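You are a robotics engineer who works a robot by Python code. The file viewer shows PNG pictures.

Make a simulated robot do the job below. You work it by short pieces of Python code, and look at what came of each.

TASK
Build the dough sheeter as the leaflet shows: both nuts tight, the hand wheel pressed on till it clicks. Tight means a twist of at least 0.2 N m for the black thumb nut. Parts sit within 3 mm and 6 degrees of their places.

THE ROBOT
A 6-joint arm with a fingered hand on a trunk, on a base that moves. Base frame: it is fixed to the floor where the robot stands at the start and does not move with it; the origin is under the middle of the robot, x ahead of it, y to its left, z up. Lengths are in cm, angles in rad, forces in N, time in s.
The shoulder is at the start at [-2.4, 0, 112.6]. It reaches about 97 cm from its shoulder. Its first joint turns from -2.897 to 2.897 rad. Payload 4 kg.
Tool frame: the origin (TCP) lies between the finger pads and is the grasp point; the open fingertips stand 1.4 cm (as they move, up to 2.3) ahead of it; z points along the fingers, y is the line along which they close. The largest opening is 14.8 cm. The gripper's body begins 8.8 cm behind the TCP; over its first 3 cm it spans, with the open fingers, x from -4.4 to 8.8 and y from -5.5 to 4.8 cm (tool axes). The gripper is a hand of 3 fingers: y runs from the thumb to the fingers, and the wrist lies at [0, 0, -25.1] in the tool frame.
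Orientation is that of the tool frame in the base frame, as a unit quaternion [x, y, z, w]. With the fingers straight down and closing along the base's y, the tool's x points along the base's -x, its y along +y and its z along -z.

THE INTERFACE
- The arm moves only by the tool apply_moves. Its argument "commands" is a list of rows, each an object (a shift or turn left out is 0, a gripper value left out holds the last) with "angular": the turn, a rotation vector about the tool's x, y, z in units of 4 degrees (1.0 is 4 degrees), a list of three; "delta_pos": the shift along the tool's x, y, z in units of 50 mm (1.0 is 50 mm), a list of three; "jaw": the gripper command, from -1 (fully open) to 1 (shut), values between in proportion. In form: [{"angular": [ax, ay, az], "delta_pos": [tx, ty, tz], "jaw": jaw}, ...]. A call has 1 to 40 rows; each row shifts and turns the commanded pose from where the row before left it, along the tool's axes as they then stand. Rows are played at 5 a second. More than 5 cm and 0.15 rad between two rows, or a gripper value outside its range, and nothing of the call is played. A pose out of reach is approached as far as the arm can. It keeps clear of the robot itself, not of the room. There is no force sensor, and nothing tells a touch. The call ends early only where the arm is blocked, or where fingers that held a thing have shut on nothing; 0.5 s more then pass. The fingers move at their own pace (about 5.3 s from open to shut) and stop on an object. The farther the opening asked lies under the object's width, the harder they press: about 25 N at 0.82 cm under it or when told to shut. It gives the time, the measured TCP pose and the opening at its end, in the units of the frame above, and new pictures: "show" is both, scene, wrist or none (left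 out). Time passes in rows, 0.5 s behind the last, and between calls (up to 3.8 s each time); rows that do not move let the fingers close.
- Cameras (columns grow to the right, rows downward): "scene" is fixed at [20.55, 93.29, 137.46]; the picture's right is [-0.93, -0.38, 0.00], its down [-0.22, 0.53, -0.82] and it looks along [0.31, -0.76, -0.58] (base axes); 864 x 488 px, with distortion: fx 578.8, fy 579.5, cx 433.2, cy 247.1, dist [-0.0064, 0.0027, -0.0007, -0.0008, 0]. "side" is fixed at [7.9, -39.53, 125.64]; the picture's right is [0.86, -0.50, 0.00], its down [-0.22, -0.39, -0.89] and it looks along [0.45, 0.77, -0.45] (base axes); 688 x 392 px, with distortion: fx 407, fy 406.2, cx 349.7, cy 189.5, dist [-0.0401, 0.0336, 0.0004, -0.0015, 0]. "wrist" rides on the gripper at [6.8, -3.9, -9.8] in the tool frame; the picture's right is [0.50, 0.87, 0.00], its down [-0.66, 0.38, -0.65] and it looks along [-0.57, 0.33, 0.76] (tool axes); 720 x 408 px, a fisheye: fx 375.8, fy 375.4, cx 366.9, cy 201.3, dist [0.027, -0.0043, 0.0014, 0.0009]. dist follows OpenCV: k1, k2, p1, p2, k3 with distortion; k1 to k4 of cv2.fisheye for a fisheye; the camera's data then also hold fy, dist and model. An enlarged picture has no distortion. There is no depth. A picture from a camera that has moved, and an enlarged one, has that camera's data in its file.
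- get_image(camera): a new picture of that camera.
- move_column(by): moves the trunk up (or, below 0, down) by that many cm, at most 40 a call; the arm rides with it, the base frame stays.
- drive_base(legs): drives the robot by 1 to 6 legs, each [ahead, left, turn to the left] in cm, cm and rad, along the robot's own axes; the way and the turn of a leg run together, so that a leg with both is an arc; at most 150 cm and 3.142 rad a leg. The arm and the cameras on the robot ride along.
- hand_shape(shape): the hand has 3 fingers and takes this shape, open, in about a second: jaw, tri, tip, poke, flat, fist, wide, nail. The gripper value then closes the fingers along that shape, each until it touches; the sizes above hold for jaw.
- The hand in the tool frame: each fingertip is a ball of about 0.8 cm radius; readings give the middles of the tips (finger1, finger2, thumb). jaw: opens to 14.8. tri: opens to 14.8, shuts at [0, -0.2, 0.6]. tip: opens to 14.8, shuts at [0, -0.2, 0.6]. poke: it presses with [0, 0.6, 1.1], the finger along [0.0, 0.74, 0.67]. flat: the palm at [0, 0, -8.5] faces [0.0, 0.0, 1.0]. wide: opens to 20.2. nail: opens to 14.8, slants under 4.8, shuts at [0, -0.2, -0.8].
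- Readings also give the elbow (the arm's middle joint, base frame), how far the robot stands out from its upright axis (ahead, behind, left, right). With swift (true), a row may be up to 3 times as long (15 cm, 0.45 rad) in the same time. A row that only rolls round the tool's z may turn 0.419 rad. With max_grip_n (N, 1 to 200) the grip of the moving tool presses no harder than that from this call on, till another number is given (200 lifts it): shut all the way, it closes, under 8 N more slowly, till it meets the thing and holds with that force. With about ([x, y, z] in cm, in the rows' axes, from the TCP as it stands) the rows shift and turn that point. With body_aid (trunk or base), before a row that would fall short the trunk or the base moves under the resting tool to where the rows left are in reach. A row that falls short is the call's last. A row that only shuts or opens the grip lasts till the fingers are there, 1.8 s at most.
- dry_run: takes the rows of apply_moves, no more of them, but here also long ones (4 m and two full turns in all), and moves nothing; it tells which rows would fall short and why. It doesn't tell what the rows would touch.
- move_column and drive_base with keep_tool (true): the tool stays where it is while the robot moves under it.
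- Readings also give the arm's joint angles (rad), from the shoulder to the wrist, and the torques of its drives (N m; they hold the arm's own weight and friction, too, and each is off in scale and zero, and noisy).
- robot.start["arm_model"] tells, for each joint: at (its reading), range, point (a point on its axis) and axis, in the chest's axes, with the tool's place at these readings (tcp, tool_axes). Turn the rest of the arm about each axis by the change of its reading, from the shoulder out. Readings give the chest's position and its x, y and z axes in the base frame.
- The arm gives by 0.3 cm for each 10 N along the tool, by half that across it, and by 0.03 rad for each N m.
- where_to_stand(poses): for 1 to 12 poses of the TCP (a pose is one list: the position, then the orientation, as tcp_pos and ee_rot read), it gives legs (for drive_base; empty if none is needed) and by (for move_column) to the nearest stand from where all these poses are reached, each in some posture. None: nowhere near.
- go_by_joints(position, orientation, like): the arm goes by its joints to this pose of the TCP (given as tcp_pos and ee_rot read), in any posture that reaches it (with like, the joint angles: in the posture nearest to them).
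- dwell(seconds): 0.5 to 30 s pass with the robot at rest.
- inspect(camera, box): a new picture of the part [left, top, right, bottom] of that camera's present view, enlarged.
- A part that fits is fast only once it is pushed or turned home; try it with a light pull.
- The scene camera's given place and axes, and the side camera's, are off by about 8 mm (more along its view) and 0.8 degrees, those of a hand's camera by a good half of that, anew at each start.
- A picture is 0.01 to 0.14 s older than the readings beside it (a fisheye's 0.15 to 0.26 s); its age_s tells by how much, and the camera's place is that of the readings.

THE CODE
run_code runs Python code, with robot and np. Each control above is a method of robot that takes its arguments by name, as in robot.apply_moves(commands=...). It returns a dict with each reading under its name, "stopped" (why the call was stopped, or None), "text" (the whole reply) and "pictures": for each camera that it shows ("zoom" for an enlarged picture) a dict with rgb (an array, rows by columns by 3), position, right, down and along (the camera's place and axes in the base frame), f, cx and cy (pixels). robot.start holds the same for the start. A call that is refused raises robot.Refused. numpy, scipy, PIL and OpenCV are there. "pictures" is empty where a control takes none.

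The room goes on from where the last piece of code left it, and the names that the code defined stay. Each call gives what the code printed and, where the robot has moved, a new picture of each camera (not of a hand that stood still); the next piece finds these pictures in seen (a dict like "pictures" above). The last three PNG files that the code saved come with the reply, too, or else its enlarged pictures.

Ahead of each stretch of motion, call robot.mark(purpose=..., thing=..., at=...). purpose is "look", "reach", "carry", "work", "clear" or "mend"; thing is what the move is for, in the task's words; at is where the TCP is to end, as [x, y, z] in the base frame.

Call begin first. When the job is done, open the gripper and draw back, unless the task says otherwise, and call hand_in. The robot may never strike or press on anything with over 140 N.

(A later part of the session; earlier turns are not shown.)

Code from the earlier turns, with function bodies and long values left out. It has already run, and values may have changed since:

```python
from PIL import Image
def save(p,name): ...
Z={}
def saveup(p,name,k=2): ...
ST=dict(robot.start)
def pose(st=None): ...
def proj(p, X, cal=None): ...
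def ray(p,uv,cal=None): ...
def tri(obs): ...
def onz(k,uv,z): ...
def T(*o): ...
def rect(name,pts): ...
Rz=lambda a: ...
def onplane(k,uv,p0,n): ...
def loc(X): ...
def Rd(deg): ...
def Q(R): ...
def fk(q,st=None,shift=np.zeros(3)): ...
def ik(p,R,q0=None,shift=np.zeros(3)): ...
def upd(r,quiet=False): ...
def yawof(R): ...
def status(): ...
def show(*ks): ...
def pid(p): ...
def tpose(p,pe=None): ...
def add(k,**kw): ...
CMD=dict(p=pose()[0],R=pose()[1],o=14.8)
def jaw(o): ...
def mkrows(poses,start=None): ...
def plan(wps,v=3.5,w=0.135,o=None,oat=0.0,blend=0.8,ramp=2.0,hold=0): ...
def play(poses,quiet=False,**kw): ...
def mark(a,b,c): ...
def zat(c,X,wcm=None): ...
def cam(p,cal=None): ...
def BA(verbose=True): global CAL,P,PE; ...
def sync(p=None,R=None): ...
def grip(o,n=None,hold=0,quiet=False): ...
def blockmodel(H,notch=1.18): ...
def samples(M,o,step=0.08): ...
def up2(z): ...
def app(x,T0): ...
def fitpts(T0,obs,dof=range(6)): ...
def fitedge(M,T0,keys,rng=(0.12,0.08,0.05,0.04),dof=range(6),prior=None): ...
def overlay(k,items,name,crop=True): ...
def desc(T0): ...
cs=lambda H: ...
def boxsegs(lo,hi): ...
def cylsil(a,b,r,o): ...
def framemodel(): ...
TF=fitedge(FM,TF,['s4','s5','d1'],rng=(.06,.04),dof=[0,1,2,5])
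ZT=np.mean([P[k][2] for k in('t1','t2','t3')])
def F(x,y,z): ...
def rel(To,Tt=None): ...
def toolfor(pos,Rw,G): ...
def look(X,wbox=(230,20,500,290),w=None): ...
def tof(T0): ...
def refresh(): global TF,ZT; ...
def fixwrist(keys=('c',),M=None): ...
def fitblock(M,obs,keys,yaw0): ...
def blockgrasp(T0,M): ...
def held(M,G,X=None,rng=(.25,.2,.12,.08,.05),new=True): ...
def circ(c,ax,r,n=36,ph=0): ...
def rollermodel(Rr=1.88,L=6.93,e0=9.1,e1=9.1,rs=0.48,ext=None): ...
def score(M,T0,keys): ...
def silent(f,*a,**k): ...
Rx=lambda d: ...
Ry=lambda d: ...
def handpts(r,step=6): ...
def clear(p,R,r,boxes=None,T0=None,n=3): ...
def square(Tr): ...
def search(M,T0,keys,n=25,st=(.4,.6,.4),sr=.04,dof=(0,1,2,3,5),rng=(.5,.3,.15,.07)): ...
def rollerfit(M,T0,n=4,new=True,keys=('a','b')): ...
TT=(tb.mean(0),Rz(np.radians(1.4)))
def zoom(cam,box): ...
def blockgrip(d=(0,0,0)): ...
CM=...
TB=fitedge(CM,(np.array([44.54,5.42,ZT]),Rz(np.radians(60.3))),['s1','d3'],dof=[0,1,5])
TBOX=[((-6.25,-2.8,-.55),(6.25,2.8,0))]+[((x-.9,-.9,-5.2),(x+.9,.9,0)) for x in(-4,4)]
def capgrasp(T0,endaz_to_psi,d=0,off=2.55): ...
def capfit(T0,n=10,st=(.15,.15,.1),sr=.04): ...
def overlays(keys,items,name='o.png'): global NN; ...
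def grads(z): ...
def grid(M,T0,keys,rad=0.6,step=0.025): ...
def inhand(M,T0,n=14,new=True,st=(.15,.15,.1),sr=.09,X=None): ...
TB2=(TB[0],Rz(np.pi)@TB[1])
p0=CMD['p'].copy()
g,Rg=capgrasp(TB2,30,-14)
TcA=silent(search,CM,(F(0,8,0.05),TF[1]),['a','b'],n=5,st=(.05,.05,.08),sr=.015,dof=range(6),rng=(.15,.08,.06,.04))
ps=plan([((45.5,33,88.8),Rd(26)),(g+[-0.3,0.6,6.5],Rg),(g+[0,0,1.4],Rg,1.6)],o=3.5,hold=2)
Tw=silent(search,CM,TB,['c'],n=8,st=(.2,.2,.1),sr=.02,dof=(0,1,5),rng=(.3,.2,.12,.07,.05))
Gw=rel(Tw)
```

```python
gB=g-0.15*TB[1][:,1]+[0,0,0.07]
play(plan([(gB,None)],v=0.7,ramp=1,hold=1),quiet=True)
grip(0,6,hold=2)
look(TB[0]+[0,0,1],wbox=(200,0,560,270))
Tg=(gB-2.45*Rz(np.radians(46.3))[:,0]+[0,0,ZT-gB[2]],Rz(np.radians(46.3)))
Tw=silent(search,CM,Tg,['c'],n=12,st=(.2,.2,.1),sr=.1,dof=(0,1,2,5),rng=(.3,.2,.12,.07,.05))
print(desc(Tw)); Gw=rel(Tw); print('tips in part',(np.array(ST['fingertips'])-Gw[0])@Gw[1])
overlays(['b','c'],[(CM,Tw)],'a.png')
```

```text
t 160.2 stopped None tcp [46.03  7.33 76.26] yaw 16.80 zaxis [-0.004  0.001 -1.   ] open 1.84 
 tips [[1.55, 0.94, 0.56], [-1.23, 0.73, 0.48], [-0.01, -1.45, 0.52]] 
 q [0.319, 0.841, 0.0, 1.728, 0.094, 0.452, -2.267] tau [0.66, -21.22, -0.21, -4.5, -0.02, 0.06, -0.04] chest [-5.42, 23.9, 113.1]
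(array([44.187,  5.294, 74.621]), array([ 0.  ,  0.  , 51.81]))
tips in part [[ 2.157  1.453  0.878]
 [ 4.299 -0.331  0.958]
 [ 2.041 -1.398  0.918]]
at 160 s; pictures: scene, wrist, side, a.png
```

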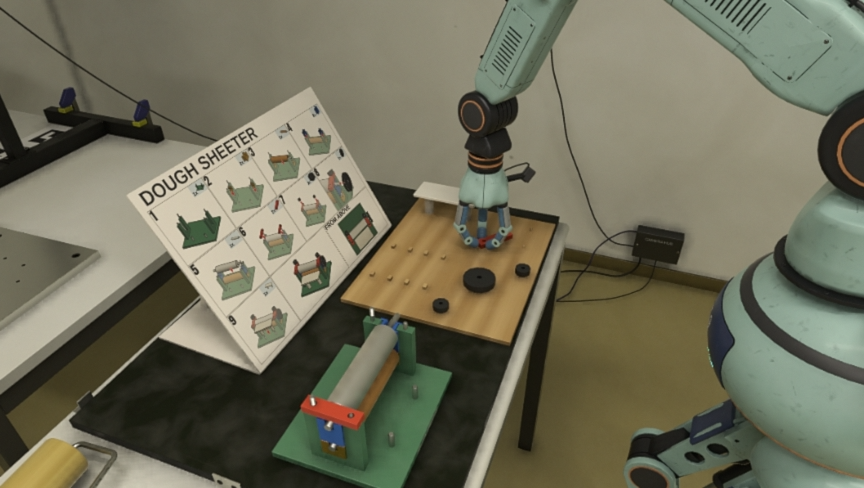

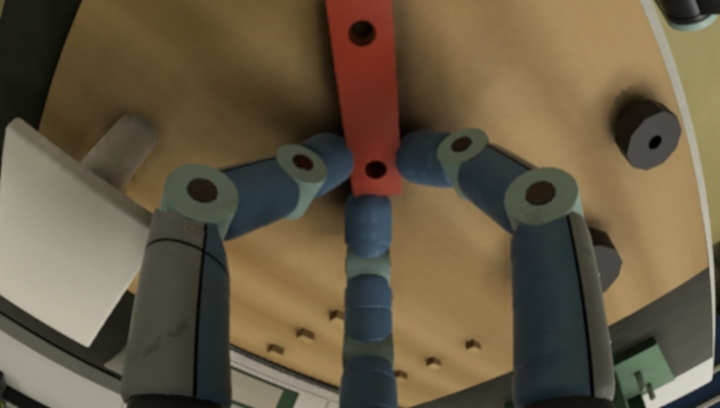

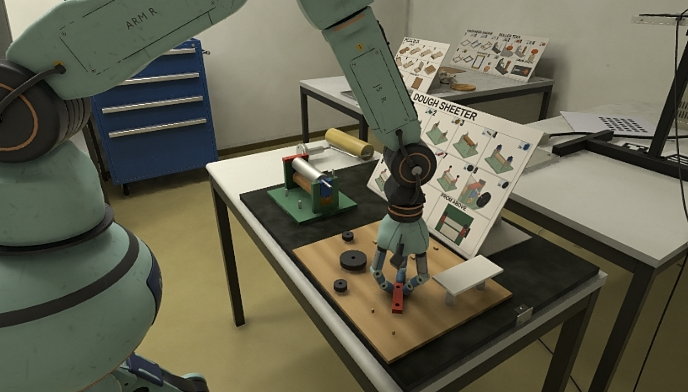

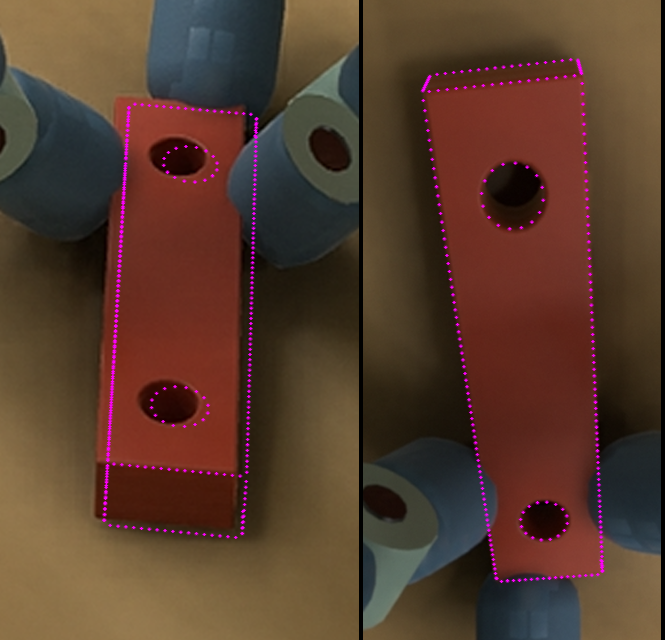

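```python
G=rel(Tw)
pt,Rt=toolfor(F(0,-8.0,2.85),TF[1],G); print(pt,yawof(Rt))
mark('carry','red cap',pt+[0,0,-2.6])
play(plan([(gB+[0,0,1],None,0.6),(gB+[0,1.0,5.5],None,2.0)],hold=0))
Z['c']=zoom('wrist',(200,0,560,270)); Z['b']=zat('side',CMD['p']+[-1,-1,-1],14); show('b','c')
```

```text
[50.972 41.445 87.546] -32.85824069625308
t 161.9 stopped None tcp [46.27  8.34 81.6 ] yaw 16.80 zaxis [-0.002  0.002 -1.   ] open 1.79 
 tips [[1.6, 0.88, 0.59], [-1.23, 0.73, 0.48], [-0.01, -1.45, 0.52]] 
 q [0.307, 0.721, 0.0, 1.768, 0.08, 0.531, -2.239] tau [1.28, -20.37, 0.11, -5.42, 0.09, 0.12, -0.1] chest [-5.41, 23.9, 113.1]
 rows 6 err [ 0.14  -0.082  0.041] [0.097 0.13  0.465]
at 162 s; pictures: scene, wrist, side, a.png, b.png
```

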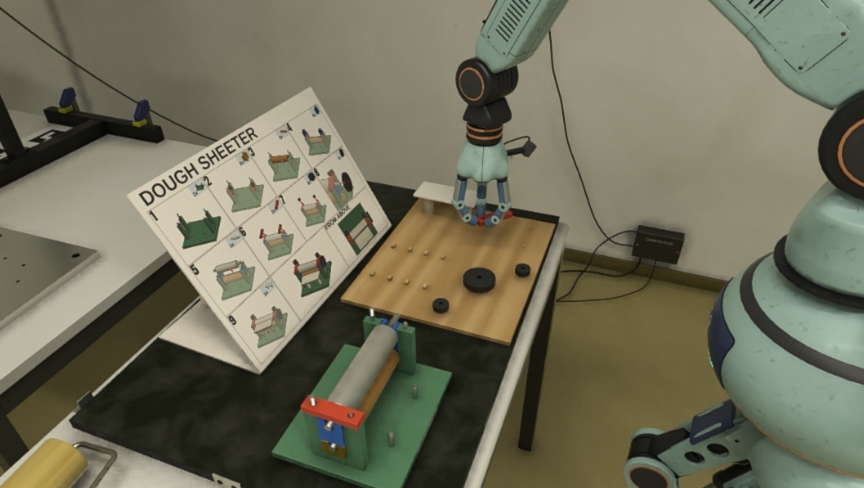

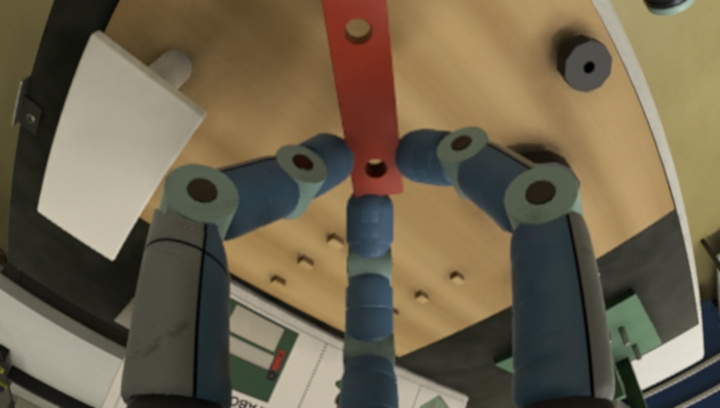

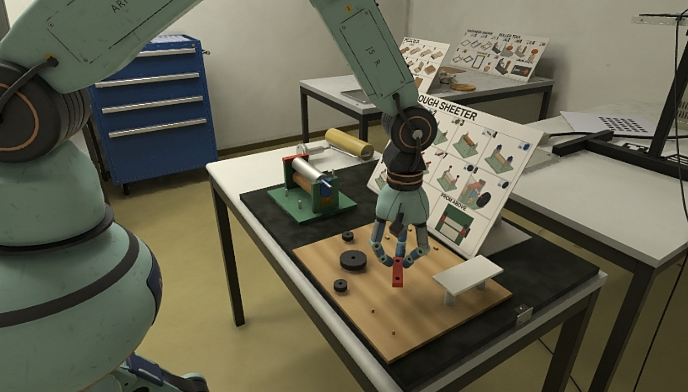

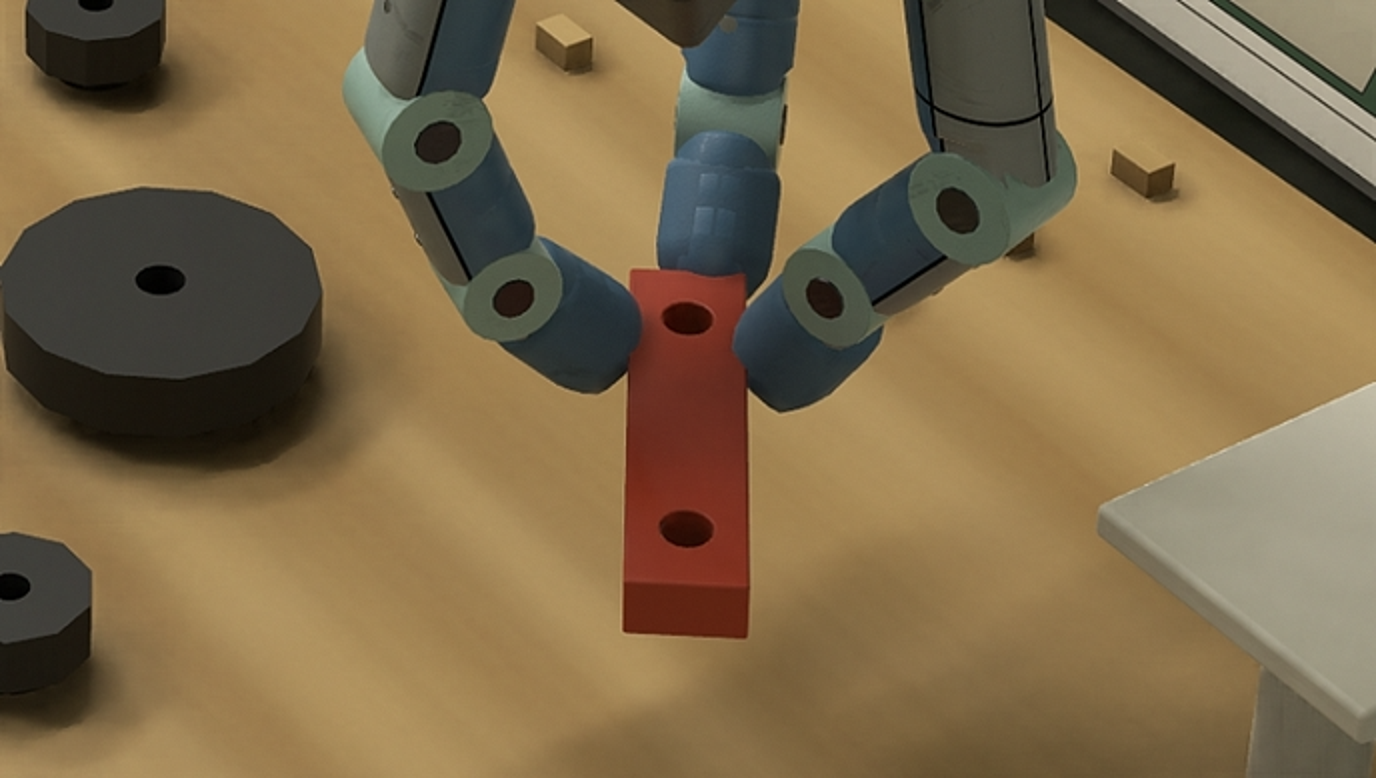

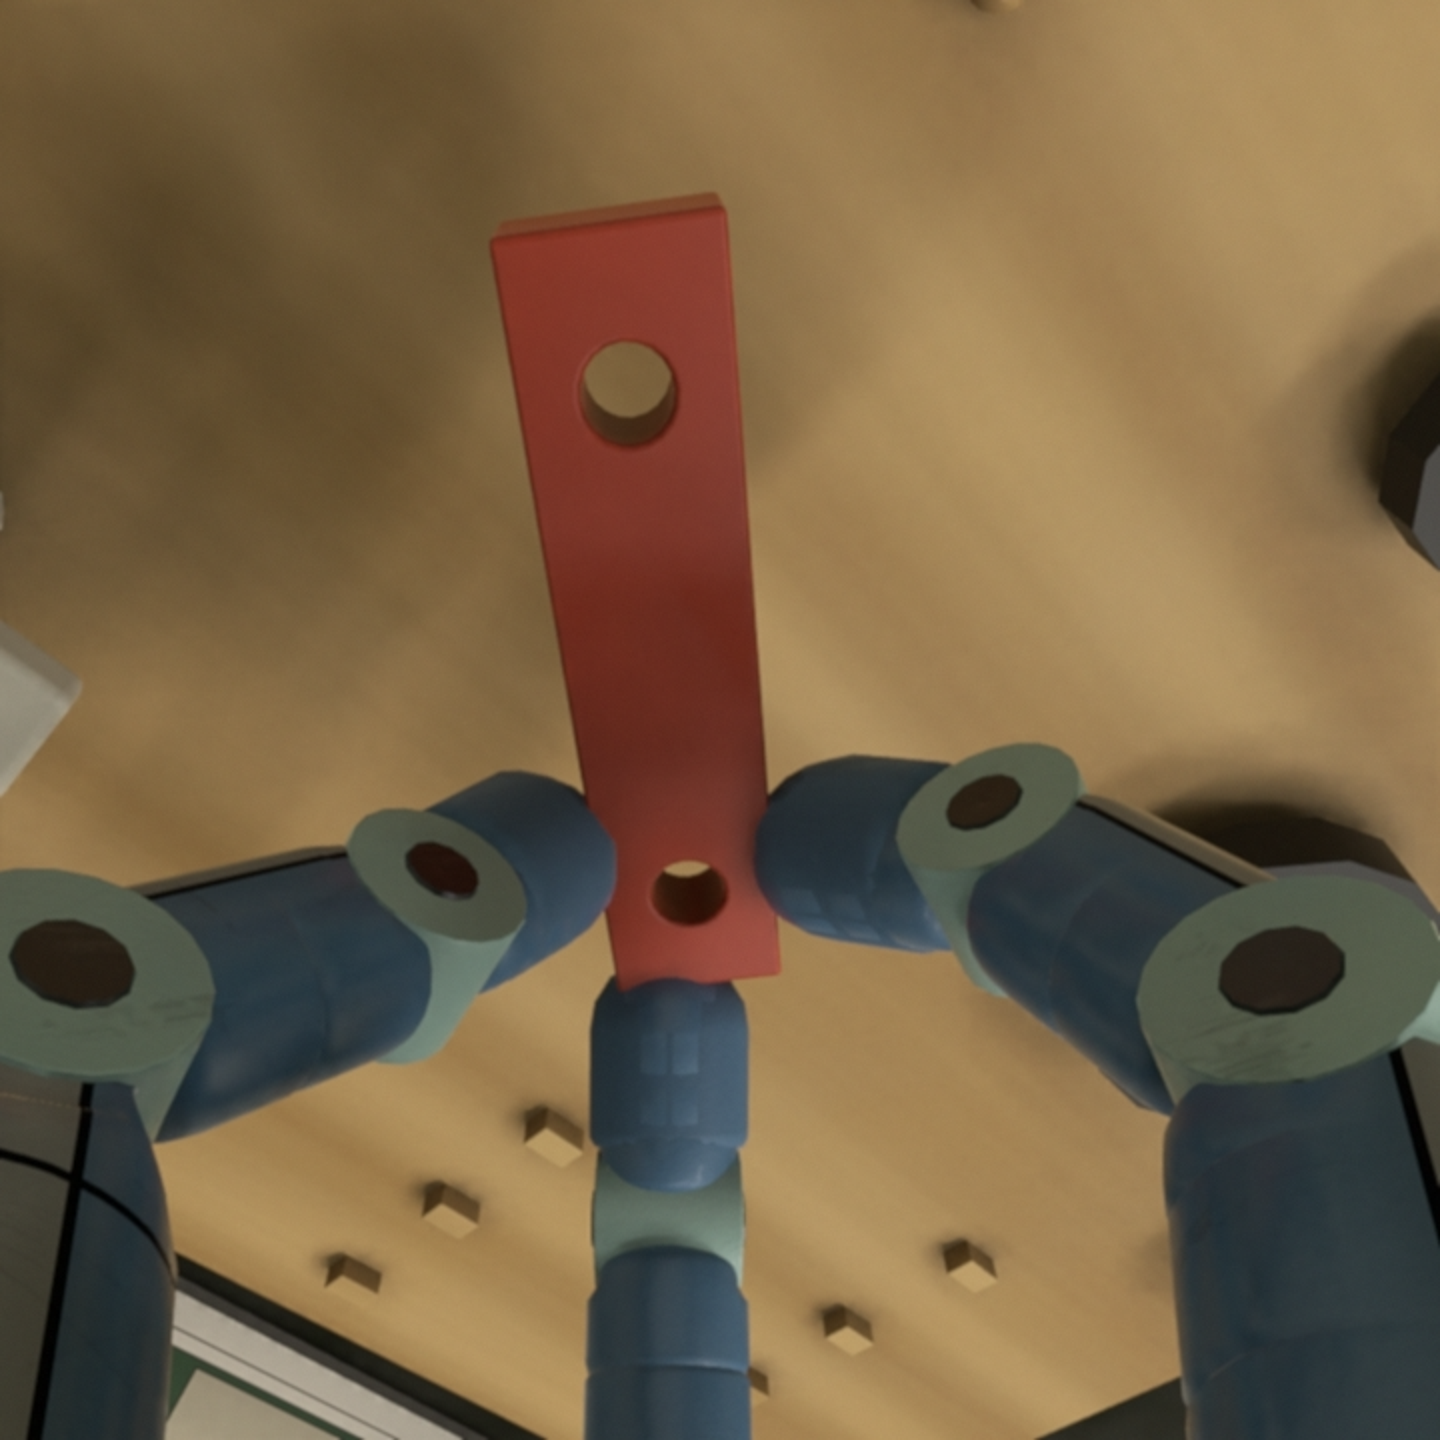

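```python
Tg=(CMD['p']+CMD['R']@G[0],CMD['R']@G[1])
play(plan([(pt+[-1,-8,0.9],Rt),(pt+[0,0,0.6],Rt,2.5),(pt,Rt,0.8)],hold=2))
Tg=(CMD['p']+CMD['R']@G[0],CMD['R']@G[1])
CB=(200,0,560,270)
Tc=capfit(Tg)
```

```text
t 165.2 stopped None tcp [50.88 41.57 87.49] yaw -32.52 zaxis [-0.001  0.004 -1.   ] open 1.82 
 tips [[1.57, 0.89, 0.48], [-1.23, 0.73, 0.48], [-0.02, -1.5, 0.57]] 
 q [-0.321, 0.693, 0.0, 1.578, -0.056, 0.747, -0.648] tau [-0.78, -21.9, 0.12, -5.85, 0.11, 0.03, -0.11] chest [-5.42, 23.91, 113.1]
 rows 16 err [-0.092  0.125 -0.056] [0.252 0.045 0.338]
scores [np.float32(1.116), np.float32(1.116), np.float32(1.111), np.float32(1.11), np.float32(1.11), np.float32(1.11)]
scores [np.float32(1.128), np.float32(1.128), np.float32(1.128), np.float32(1.127), np.float32(1.127)]
wrist frame (array([ 0.027, -7.953,  2.83 ]), array([ 2.72, -1.22, -0.39])) hand (array([ 2.469, -1.441,  1.458]), array([-177.28,    1.22,  144.91]))
fixed frame (array([ 0.045, -7.961,  2.542]), array([ 0.12, -2.92, -0.11])) hand (array([ 2.449, -1.438,  1.746]), array([-179.88,    2.92,  144.64]))
all   frame (array([ 0.047, -7.972,  2.537]), array([ 0.08, -2.75, -0.37])) hand (array([ 2.441, -1.445,  1.751]), array([-179.92,    2.75,  144.89]))
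tips in part [[ 2.096  1.434  0.866]
 [ 4.295 -0.307  0.902]
 [ 2.021 -1.437  0.914]]
at 165 s; pictures: scene, wrist, side, a.png
```

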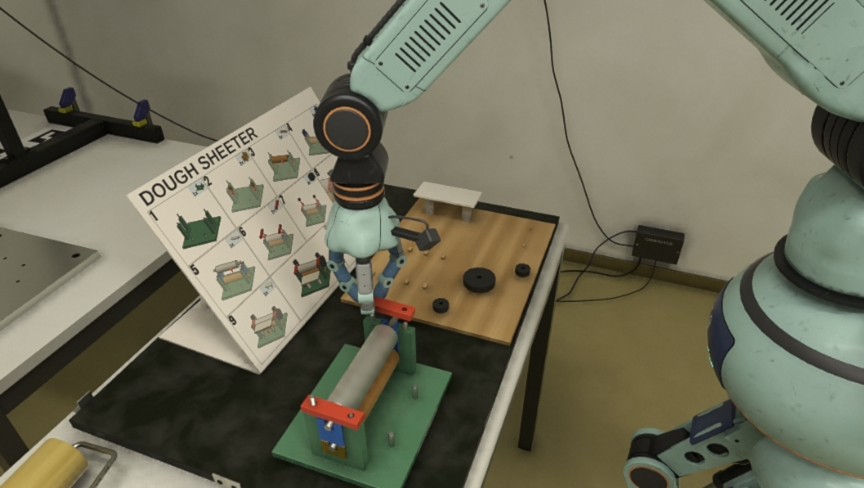

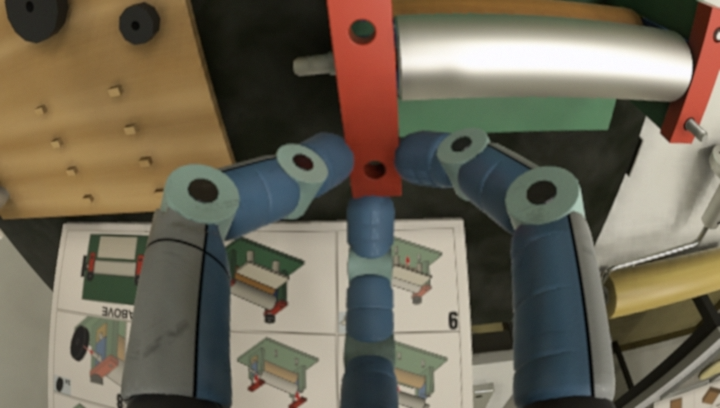

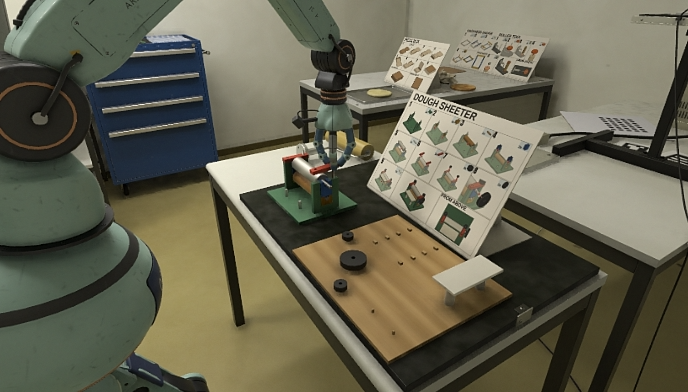

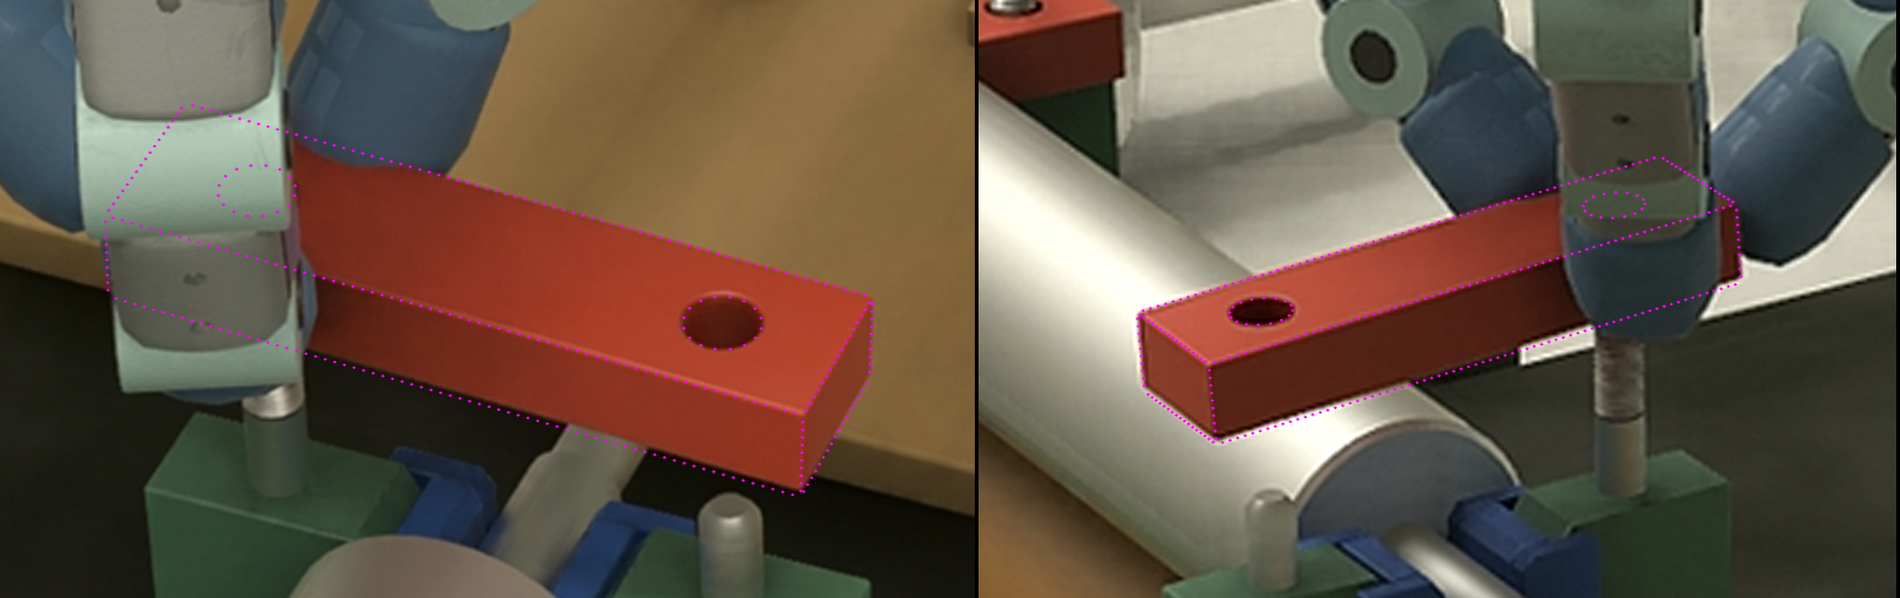

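```python
G=rel(Tc)
a=toolfor(F(0.0,-7.99,2.5),TF[1],G); b=toolfor(F(0.0,-7.99,1.4),TF[1],G)
play(plan([(a[0],a[1],0.15),(b[0],b[1],0.35)],w=0.04,ramp=1,blend=0.3,hold=2))
Tc=capfit((F(0.0,-7.99,1.4),TF[1]))
```

```text
t 166.9 stopped None tcp [50.9  41.35 86.21] yaw -32.70 zaxis [-0.054 -0.007 -0.999] open 1.82 
 tips [[1.52, 0.97, 0.5], [-1.23, 0.79, 0.51], [-0.07, -1.51, 0.46]] 
 q [-0.318, 0.74, 0.0, 1.527, -0.044, 0.803, -0.658] tau [-1.46, -22.07, 0.05, -6.31, 0.04, 0.29, -0.04] chest [-5.41, 23.9, 113.1]
 rows 8 err [-0.114 -0.077 -0.049] [-0.148  0.198  0.087]
scores [np.float32(1.113), np.float32(1.113), np.float32(1.113), np.float32(1.104), np.float32(1.103), np.float32(1.103)]
scores [np.float32(1.046), np.float32(1.046), np.float32(1.045), np.float32(1.045), np.float32(1.045)]
wrist frame (array([ 0.015, -7.956,  1.7  ]), array([ 2.89,  1.8 , -0.69])) hand (array([ 2.469, -1.411,  1.446]), array([-176.96,    1.11,  145.32]))
fixed frame (array([-0.105, -8.007,  1.443]), array([-0.45, -0.04, -0.51])) hand (array([ 2.527, -1.515,  1.709]), array([179.69,   2.95, 145.15]))
all   frame (array([-0.099, -8.018,  1.438]), array([-0.41,  0.01, -0.68])) hand (array([ 2.515, -1.519,  1.713]), array([179.74,   2.91, 145.32]))
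tips in part [[ 2.153  1.464  0.828]
 [ 4.311 -0.249  0.867]
 [ 2.05  -1.473  1.026]]
at 167 s; pictures: scene, wrist, side, a.png
```

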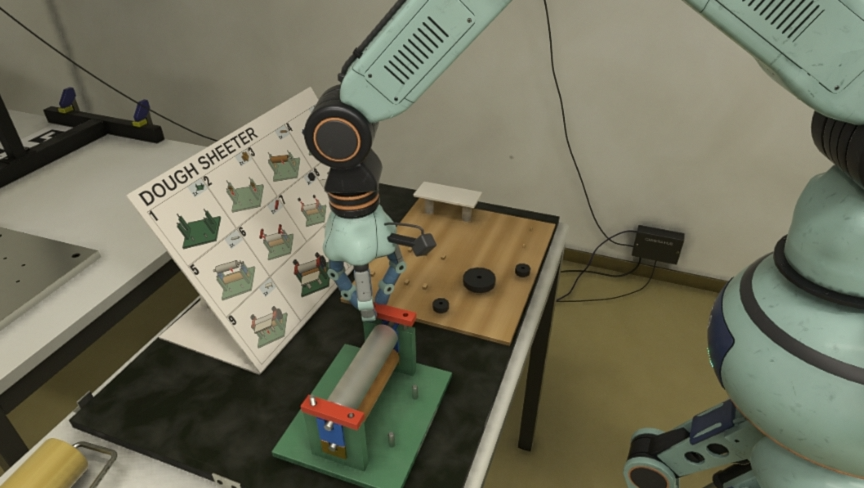

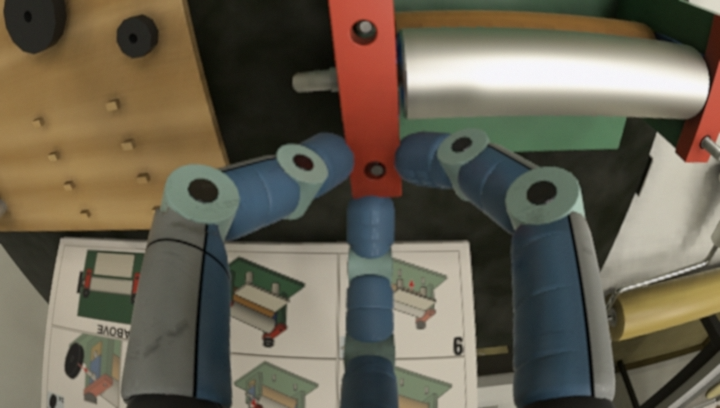

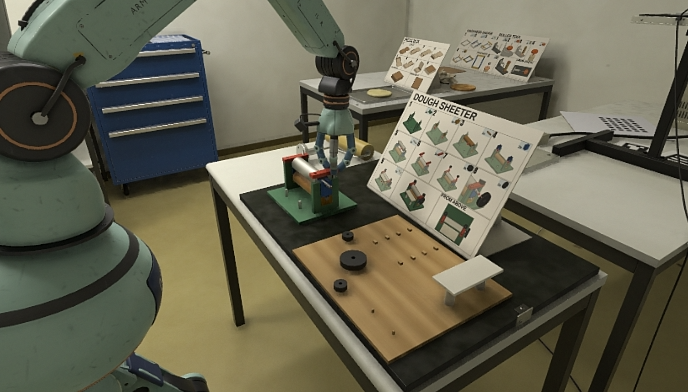

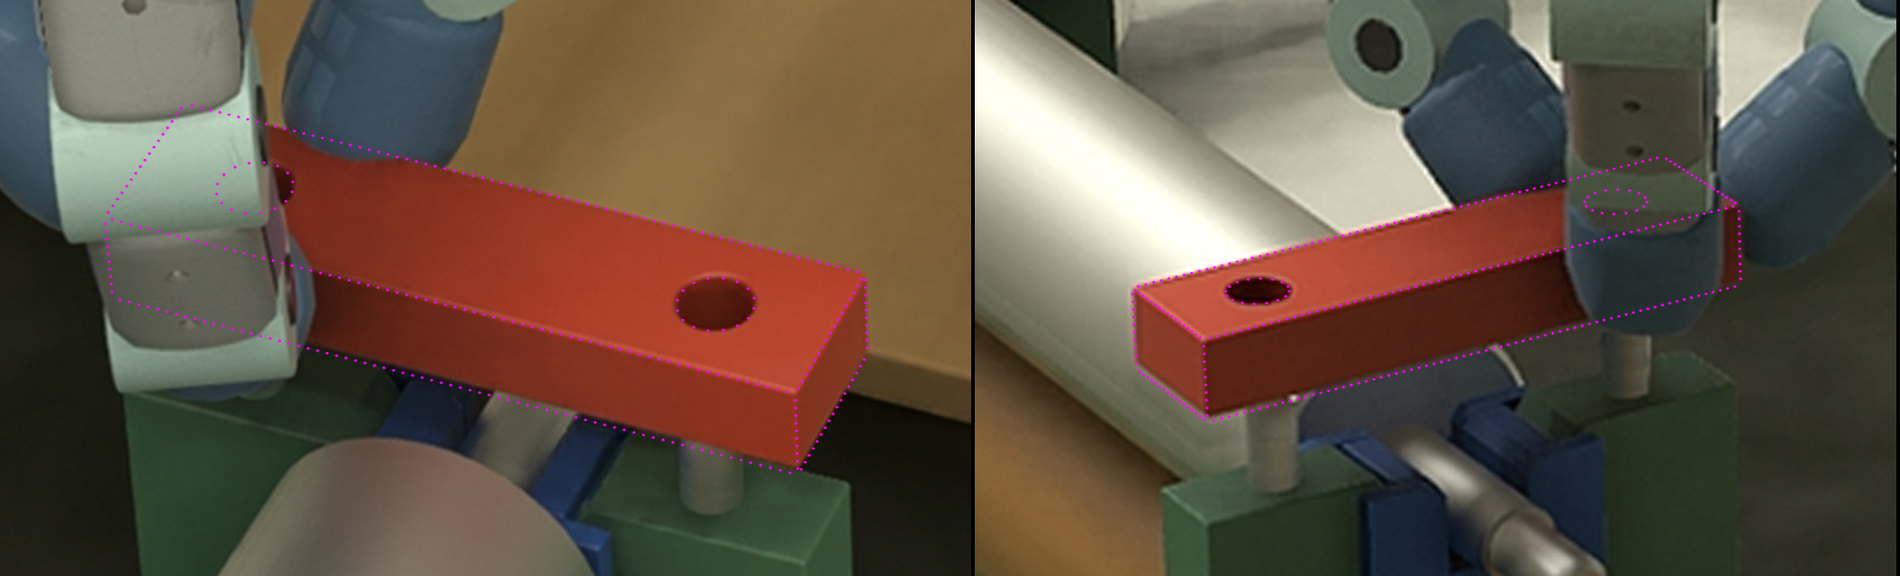

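```python
p=CMD['p']+TF[1]@np.array([0.07,0.02,0])
play(plan([(p+[0,0,-0.15],None),(p+[0,0,-1.3],None)],v=0.35,ramp=1,blend=0.3,hold=1))
Tc=capfit((F(0.0,-7.99,0.15),TF[1]))
```

```text
t 168.2 stopped None tcp [51.01 41.32 84.94] yaw -32.70 zaxis [-0.052 -0.008 -0.999] open 1.83 
 tips [[1.52, 0.97, 0.5], [-1.23, 0.79, 0.51], [-0.07, -1.51, 0.46]] 
 q [-0.314, 0.768, 0.0, 1.517, -0.045, 0.784, -0.66] tau [-0.75, -22.13, -0.21, -5.96, -0.06, 0.14, -0.08] chest [-5.41, 23.91, 113.1]
 rows 6 err [-0.073 -0.131 -0.019] [-0.18   0.088  0.088]
scores [np.float32(1.12), np.float32(1.12), np.float32(1.096), np.float32(1.053), np.float32(1.053), np.float32(1.053)]
scores [np.float32(1.039), np.float32(1.039), np.float32(1.039), np.float32(1.039), np.float32(1.037)]
wrist frame (array([ 0.077, -7.993,  0.423]), array([-0.72,  1.71, -0.61])) hand (array([ 2.444, -1.463,  1.424]), array([179.43,   1.21, 145.24]))
fixed frame (array([ 0.043, -8.043,  0.138]), array([-0.4 ,  0.22, -0.25])) hand (array([ 2.431, -1.515,  1.71 ]), array([179.73,   2.7 , 144.88]))
all   frame (array([ 0.042, -8.044,  0.139]), array([-0.48,  0.43, -0.55])) hand (array([ 2.431, -1.516,  1.709]), array([179.67,   2.48, 145.18]))
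tips in part [[ 2.165  1.463  0.893]
 [ 4.321 -0.252  0.821]
 [ 2.058 -1.481  0.906]]
at 168 s; pictures: scene, wrist, side, a.png
```

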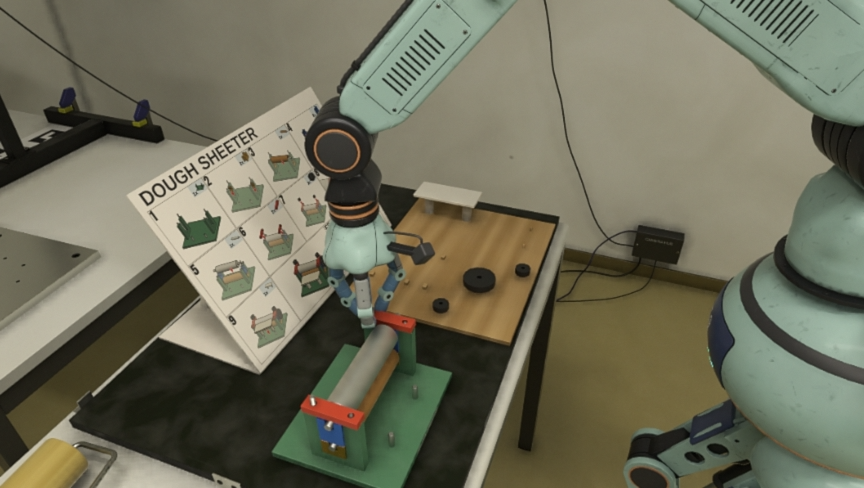

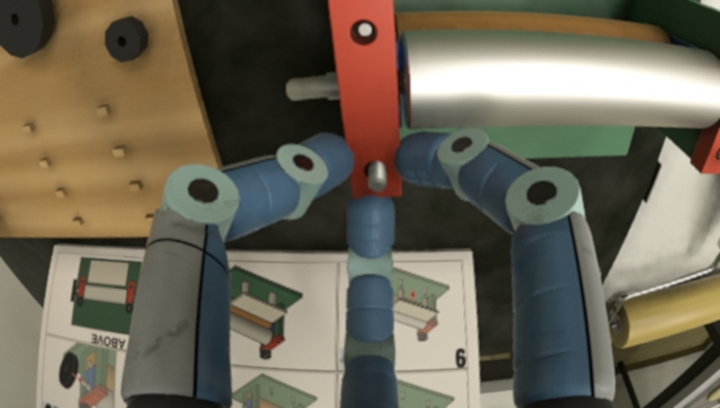

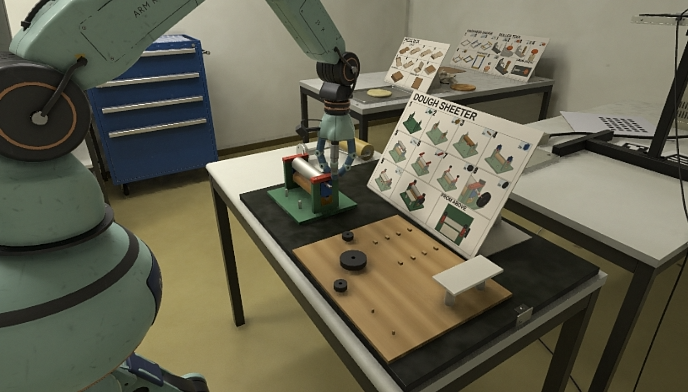

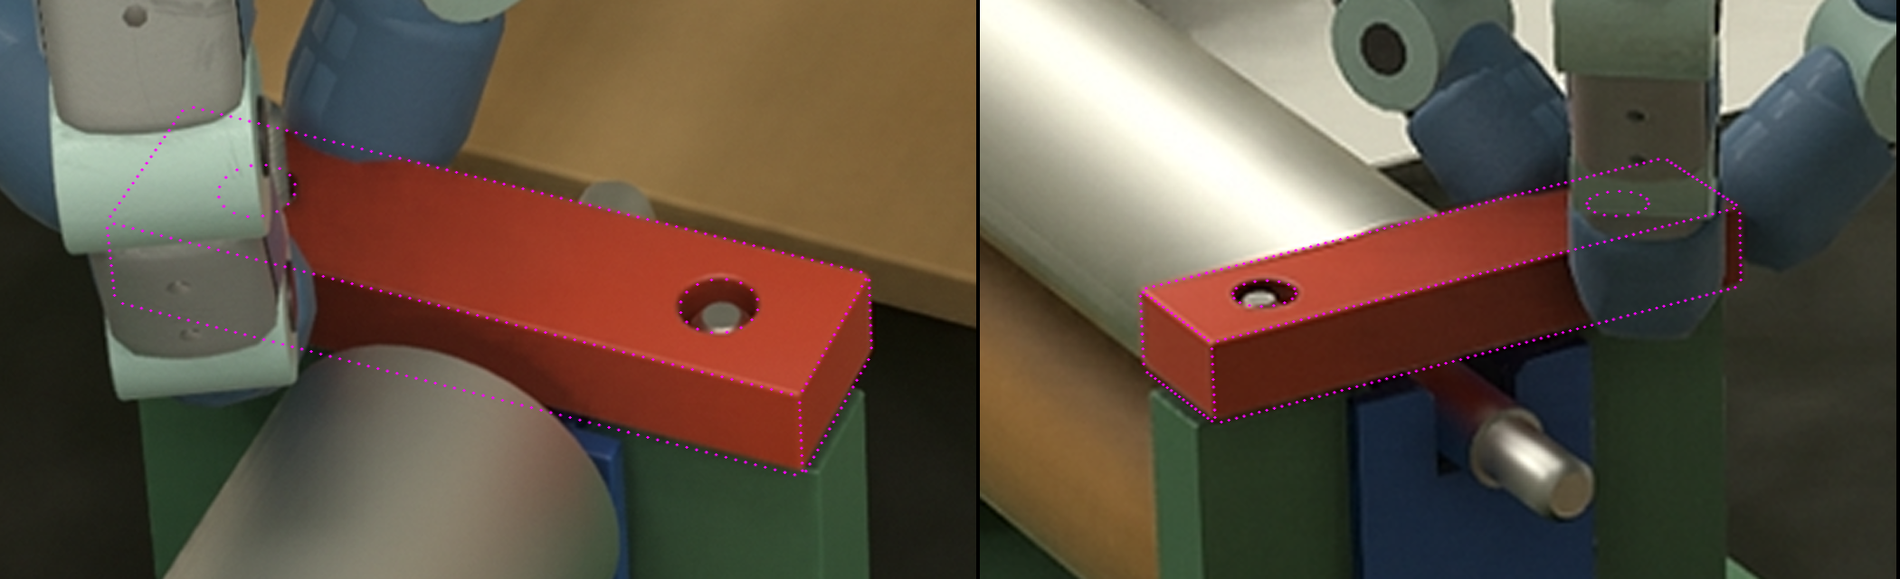

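```python
for k in ('n1','n2'):
    X=np.r_[P[k][:2],75.4]
    Z[k+'a']=zat('scene',X); Z[k+'b']=zat('side',X)
Z['n2c']=zoom('wrist',(66,0,186,80))
def crop(z,X,wcm,size=500):
    t,R=cam(z); d=np.linalg.norm(np.array(X)-t); u,v=np.array(proj(z,np.array(X))).ravel()[:2]; h=z['f']*wcm/d/2
    im=Image.fromarray(z['rgb']).transform((size,size),Image.EXTENT,(u-h,v-h,u+h,v+h),Image.BICUBIC)
    return np.array(im)
print(CM['S'].shape,CM['B'])
```

```text
(44, 2, 3) [[[-3.555 -0.88   0.   ]
  [ 3.555  0.88   1.03 ]]]
at 168 s; pictures: 352_zoom.png, 353_zoom.png, 354_zoom.png
```

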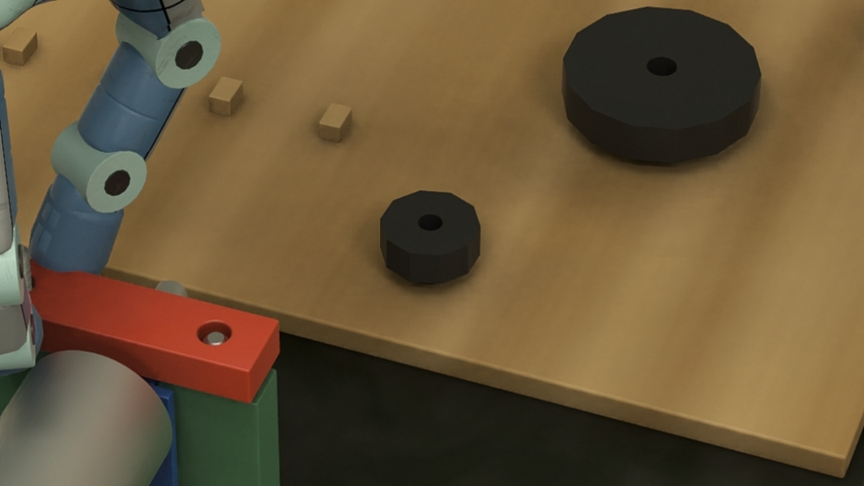

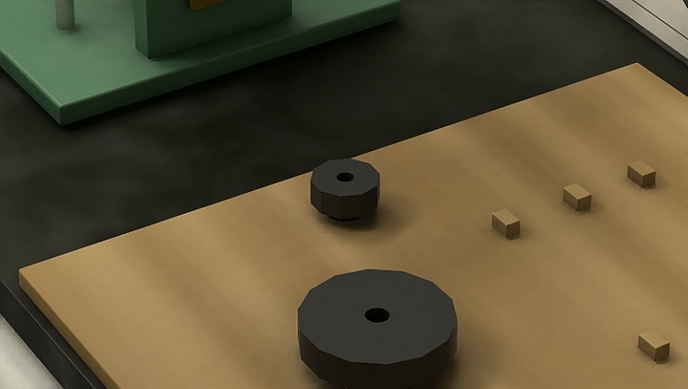

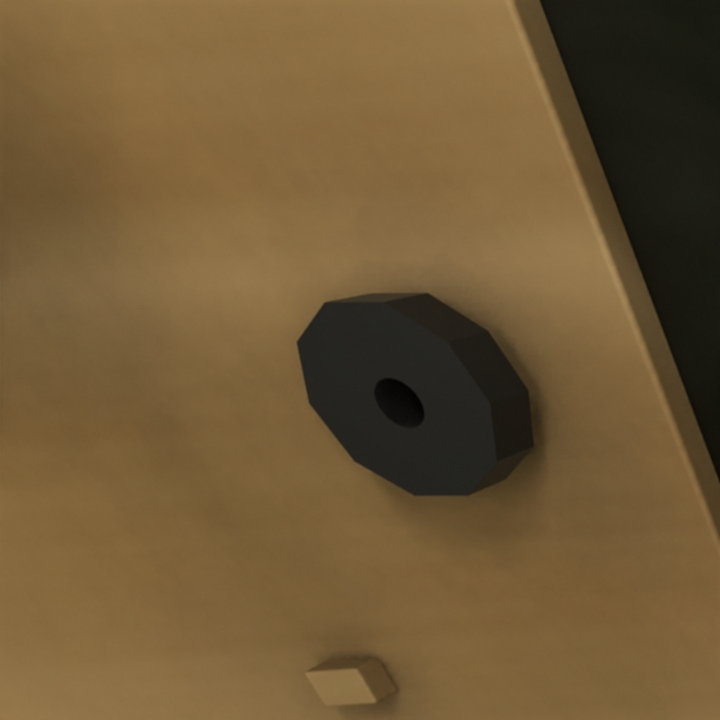

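```python
def prism(n,Rn,zb,H,rh,rb=None):
    a=np.arange(n+1)*2*np.pi/n; V=np.c_[Rn*np.cos(a),Rn*np.sin(a),np.zeros(n+1)]; ez=np.array([0,0,1.])
    def fn(o):
        S=[]; vis=[(o-(V[i]+V[i+1])/2)@(V[i]+V[i+1])>0 for i in range(n)]
        for i in range(n):
            if o[2]>H or vis[i]: S.append((V[i]+H*ez,V[i+1]+H*ez))
            if o[2]<zb or vis[i]: S.append((V[i]+zb*ez,V[i+1]+zb*ez))
            if vis[i]!=vis[i-1]: S.append((V[i]+zb*ez,V[i]+H*ez))
        if o[2]>H: S+=circ((0,0,H),2,rh,16)
        if o[2]<0: S+=circ((0,0,0),2,rh,16)
        return S
    return dict(S=np.zeros((0,2,3)),B=[],fn=fn,c=np.array([0,0,H/2]))
best=[]
for yaw in range(0,36,6):
    M=prism(10,1.35,0.55,1.55,0.32); t=silent(fitedge,M,(np.r_[P['n2'][:2],ZT],Rz(np.radians(yaw))),['n2a','n2b'],rng=(.3,.15,.08,.05),dof=(0,1,2,5)); best.append((score(M,t,['n2a','n2b']),t))
TN2=max(best,key=lambda a:a[0])[1]; print(desc(TN2))
res=[]
for Rn in (1.3,1.35,1.4,1.45):
    for zb in (0.4,0.47,0.55,0.62):
        M=prism(10,Rn,zb,1.55,0.32); t=silent(fitedge,M,TN2,['n2a','n2b'],rng=(.1,.05),dof=(0,1,2,5)); res.append((round(float(score(M,t,['n2a','n2b'])),3),Rn,zb,desc(t)))
for r_ in sorted(res,key=lambda a:-a[0])[:5]: print(r_)
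Image.fromarray(np.hstack([(255*(crop(Z[k],TN2[0]+[0,0,1],5)/255.)**0.6).astype(np.uint8) for k in ()] or [np.zeros((4,4,3),np.uint8)]))
def crop(z,X,wcm,size=600,g=1.0):
    t,R=cam(z); d=np.linalg.norm(np.array(X)-t); u,v=(proj(z,np.array(X))+.5)/2; h=z['f']*wcm/d/2
    im=Image.fromarray(z['rgb']).transform((size,size),Image.EXTENT,(u-h,v-h,u+h,v+h),Image.BICUBIC)
    return (255*(np.array(im)/255.)**g).astype(np.uint8)
def crops(keys,X,wcm,name='a.png',g=0.6,size=600): Image.fromarray(np.hstack([crop(Z[k],X,wcm,size,g) for k in keys])).save(name)
crops(['n2a','n2b'],TN2[0]+[0,0,1],4.5); crops(['n1a','n1b'],np.r_[P['n1'][:2],75.5],4.5,'b.png')
```

```text
(array([46.277, 27.183, 74.552]), array([ 0.  ,  0.  , 15.73]))
(1.463, 1.35, 0.55, (array([46.276, 27.183, 74.553]), array([ 0.  ,  0.  , 15.95])))
(1.351, 1.35, 0.62, (array([46.277, 27.187, 74.547]), array([ 0.  ,  0.  , 15.87])))
(1.34, 1.35, 0.47, (array([46.277, 27.183, 74.556]), array([ 0.  ,  0.  , 15.94])))
(1.314, 1.35, 0.4, (array([46.276, 27.186, 74.555]), array([ 0.  ,  0.  , 16.13])))
(1.115, 1.3, 0.47, (array([46.28 , 27.174, 74.573]), array([ 0.  ,  0.  , 15.29])))
at 168 s; pictures: a.png, b.png
```

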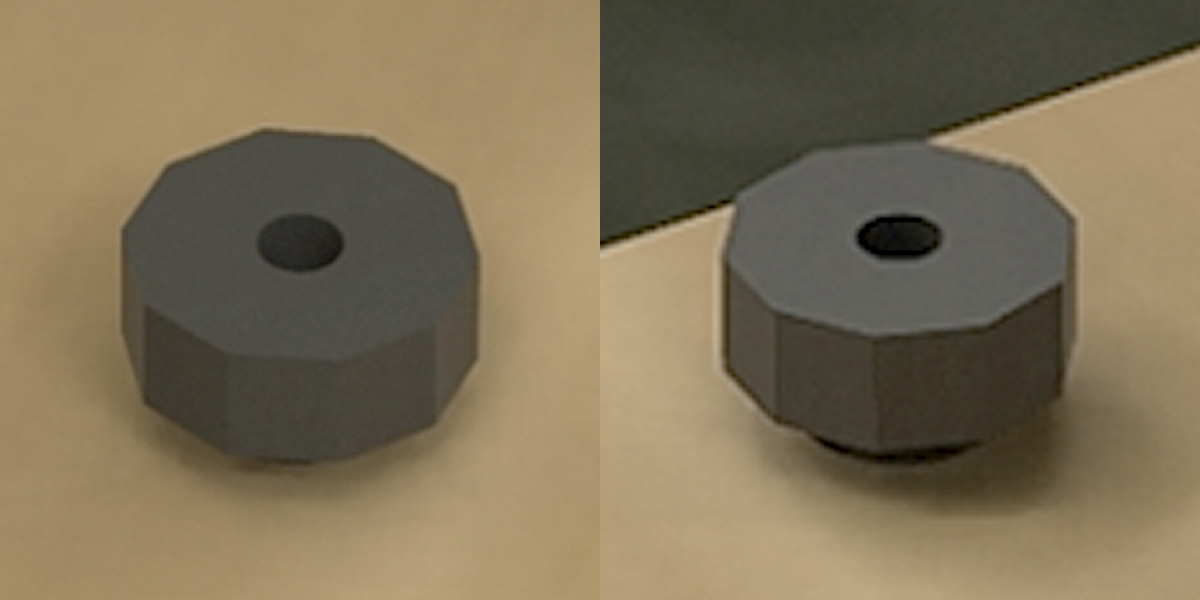

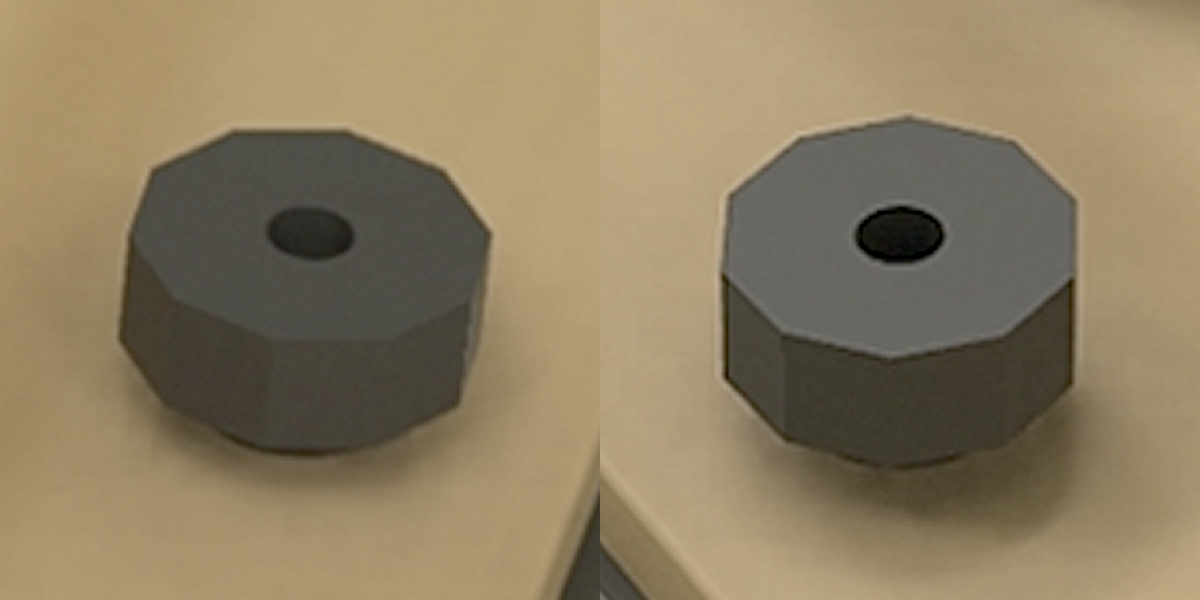

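```python
NM=prism(10,1.35,0.55,1.55,0.325)
def fitprism(M,c,keys,per=36,dof=(0,1,2,5)):
    best=[]
    for yaw in np.arange(0,per,per/6):
        t=silent(fitedge,M,(np.array(c,float),Rz(np.radians(yaw))),keys,rng=(.3,.15,.08,.05),dof=dof); best.append((score(M,t,keys),t))
    b=max(best,key=lambda a:a[0]); print('score',b[0]); return b[1]
TN1=fitprism(NM,np.r_[P['n1'][:2],ZT],['n1a','n1b']); print(desc(TN1))
p0=CMD['p'].copy()
mark('clear','red cap',p0+[0,0,3])
play([(p0+[0,0,-0.1],CMD['R'],None)],quiet=True)
grip(2.7,quiet=True)
gN=np.r_[TN2[0][:2],ZT+1.65]; RN=Rd(51.5)
mark('reach','black thumb nut',gN)
play(plan([(p0+[0,0,1.0],None,0.8),(p0+[0,0,3.3],None,1.6),(p0+[-1.5,-5,3.6],Rd(-5)),(gN+[0,0.5,6],RN),(gN+[0,0,1.2],RN,1.6)],o=3.7,oat=0.25,ramp=1.5,hold=2))
look(TN2[0]+[0,0,1],wbox=(280,70,460,250))
Tw=silent(search,NM,TN2,['c'],n=8,st=(.15,.15,.1),sr=.02,dof=(0,1,5),rng=(.3,.2,.12,.07,.05))
print(desc(Tw),desc(TN2)); Gw=rel(Tw,pose()); print('in hand',Gw[0]); overlays(['a','b','c'],[(NM,Tw)],'a.png')
Z['d']=zat('scene',F(0,-8,0.5)); Z['e']=zat('side',F(0,-8,0.5))
TcB=silent(search,CM,(F(0,-8,0.0),TF[1]),['d','e'],n=4,st=(.05,.05,.08),sr=.015,dof=range(6),rng=(.15,.08,.06,.04))
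print('capB',desc(tof(TcB))); overlays(['d','e'],[(CM,TcB)],'b.png')
```

```text
score 1.5654101
(array([36.61 , 13.2  , 74.558]), array([ 0.  ,  0.  , 22.82]))
t 174.1 stopped None tcp [46.18 27.1  77.41] yaw 51.44 zaxis [-0.004  0.003 -1.   ] open 3.76 
 tips [[2.22, 1.3, 0.62], [-2.32, 1.28, 0.6], [0.02, -2.69, 0.56]] 
 q [-0.066, 0.773, 0.0, 1.836, -0.017, 0.405, -2.391] tau [0.19, -20.2, 0.01, -5.04, 0.02, 0.01, -0.09] chest [-5.42, 23.9, 113.1]
 rows 21 err [-0.097 -0.083 -0.009] [ 0.157  0.203 -0.061]
(array([46.416, 27.165, 74.552]), array([ 0.  ,  0.  , 15.94])) (array([46.277, 27.183, 74.552]), array([ 0.  ,  0.  , 15.73]))
in hand [-0.199 -0.157  2.857]
capB (array([-0.039, -7.995, -0.02 ]), array([-0.93, -0.35, -0.93]))
at 174 s; pictures: scene, wrist, side, a.png, b.png
```

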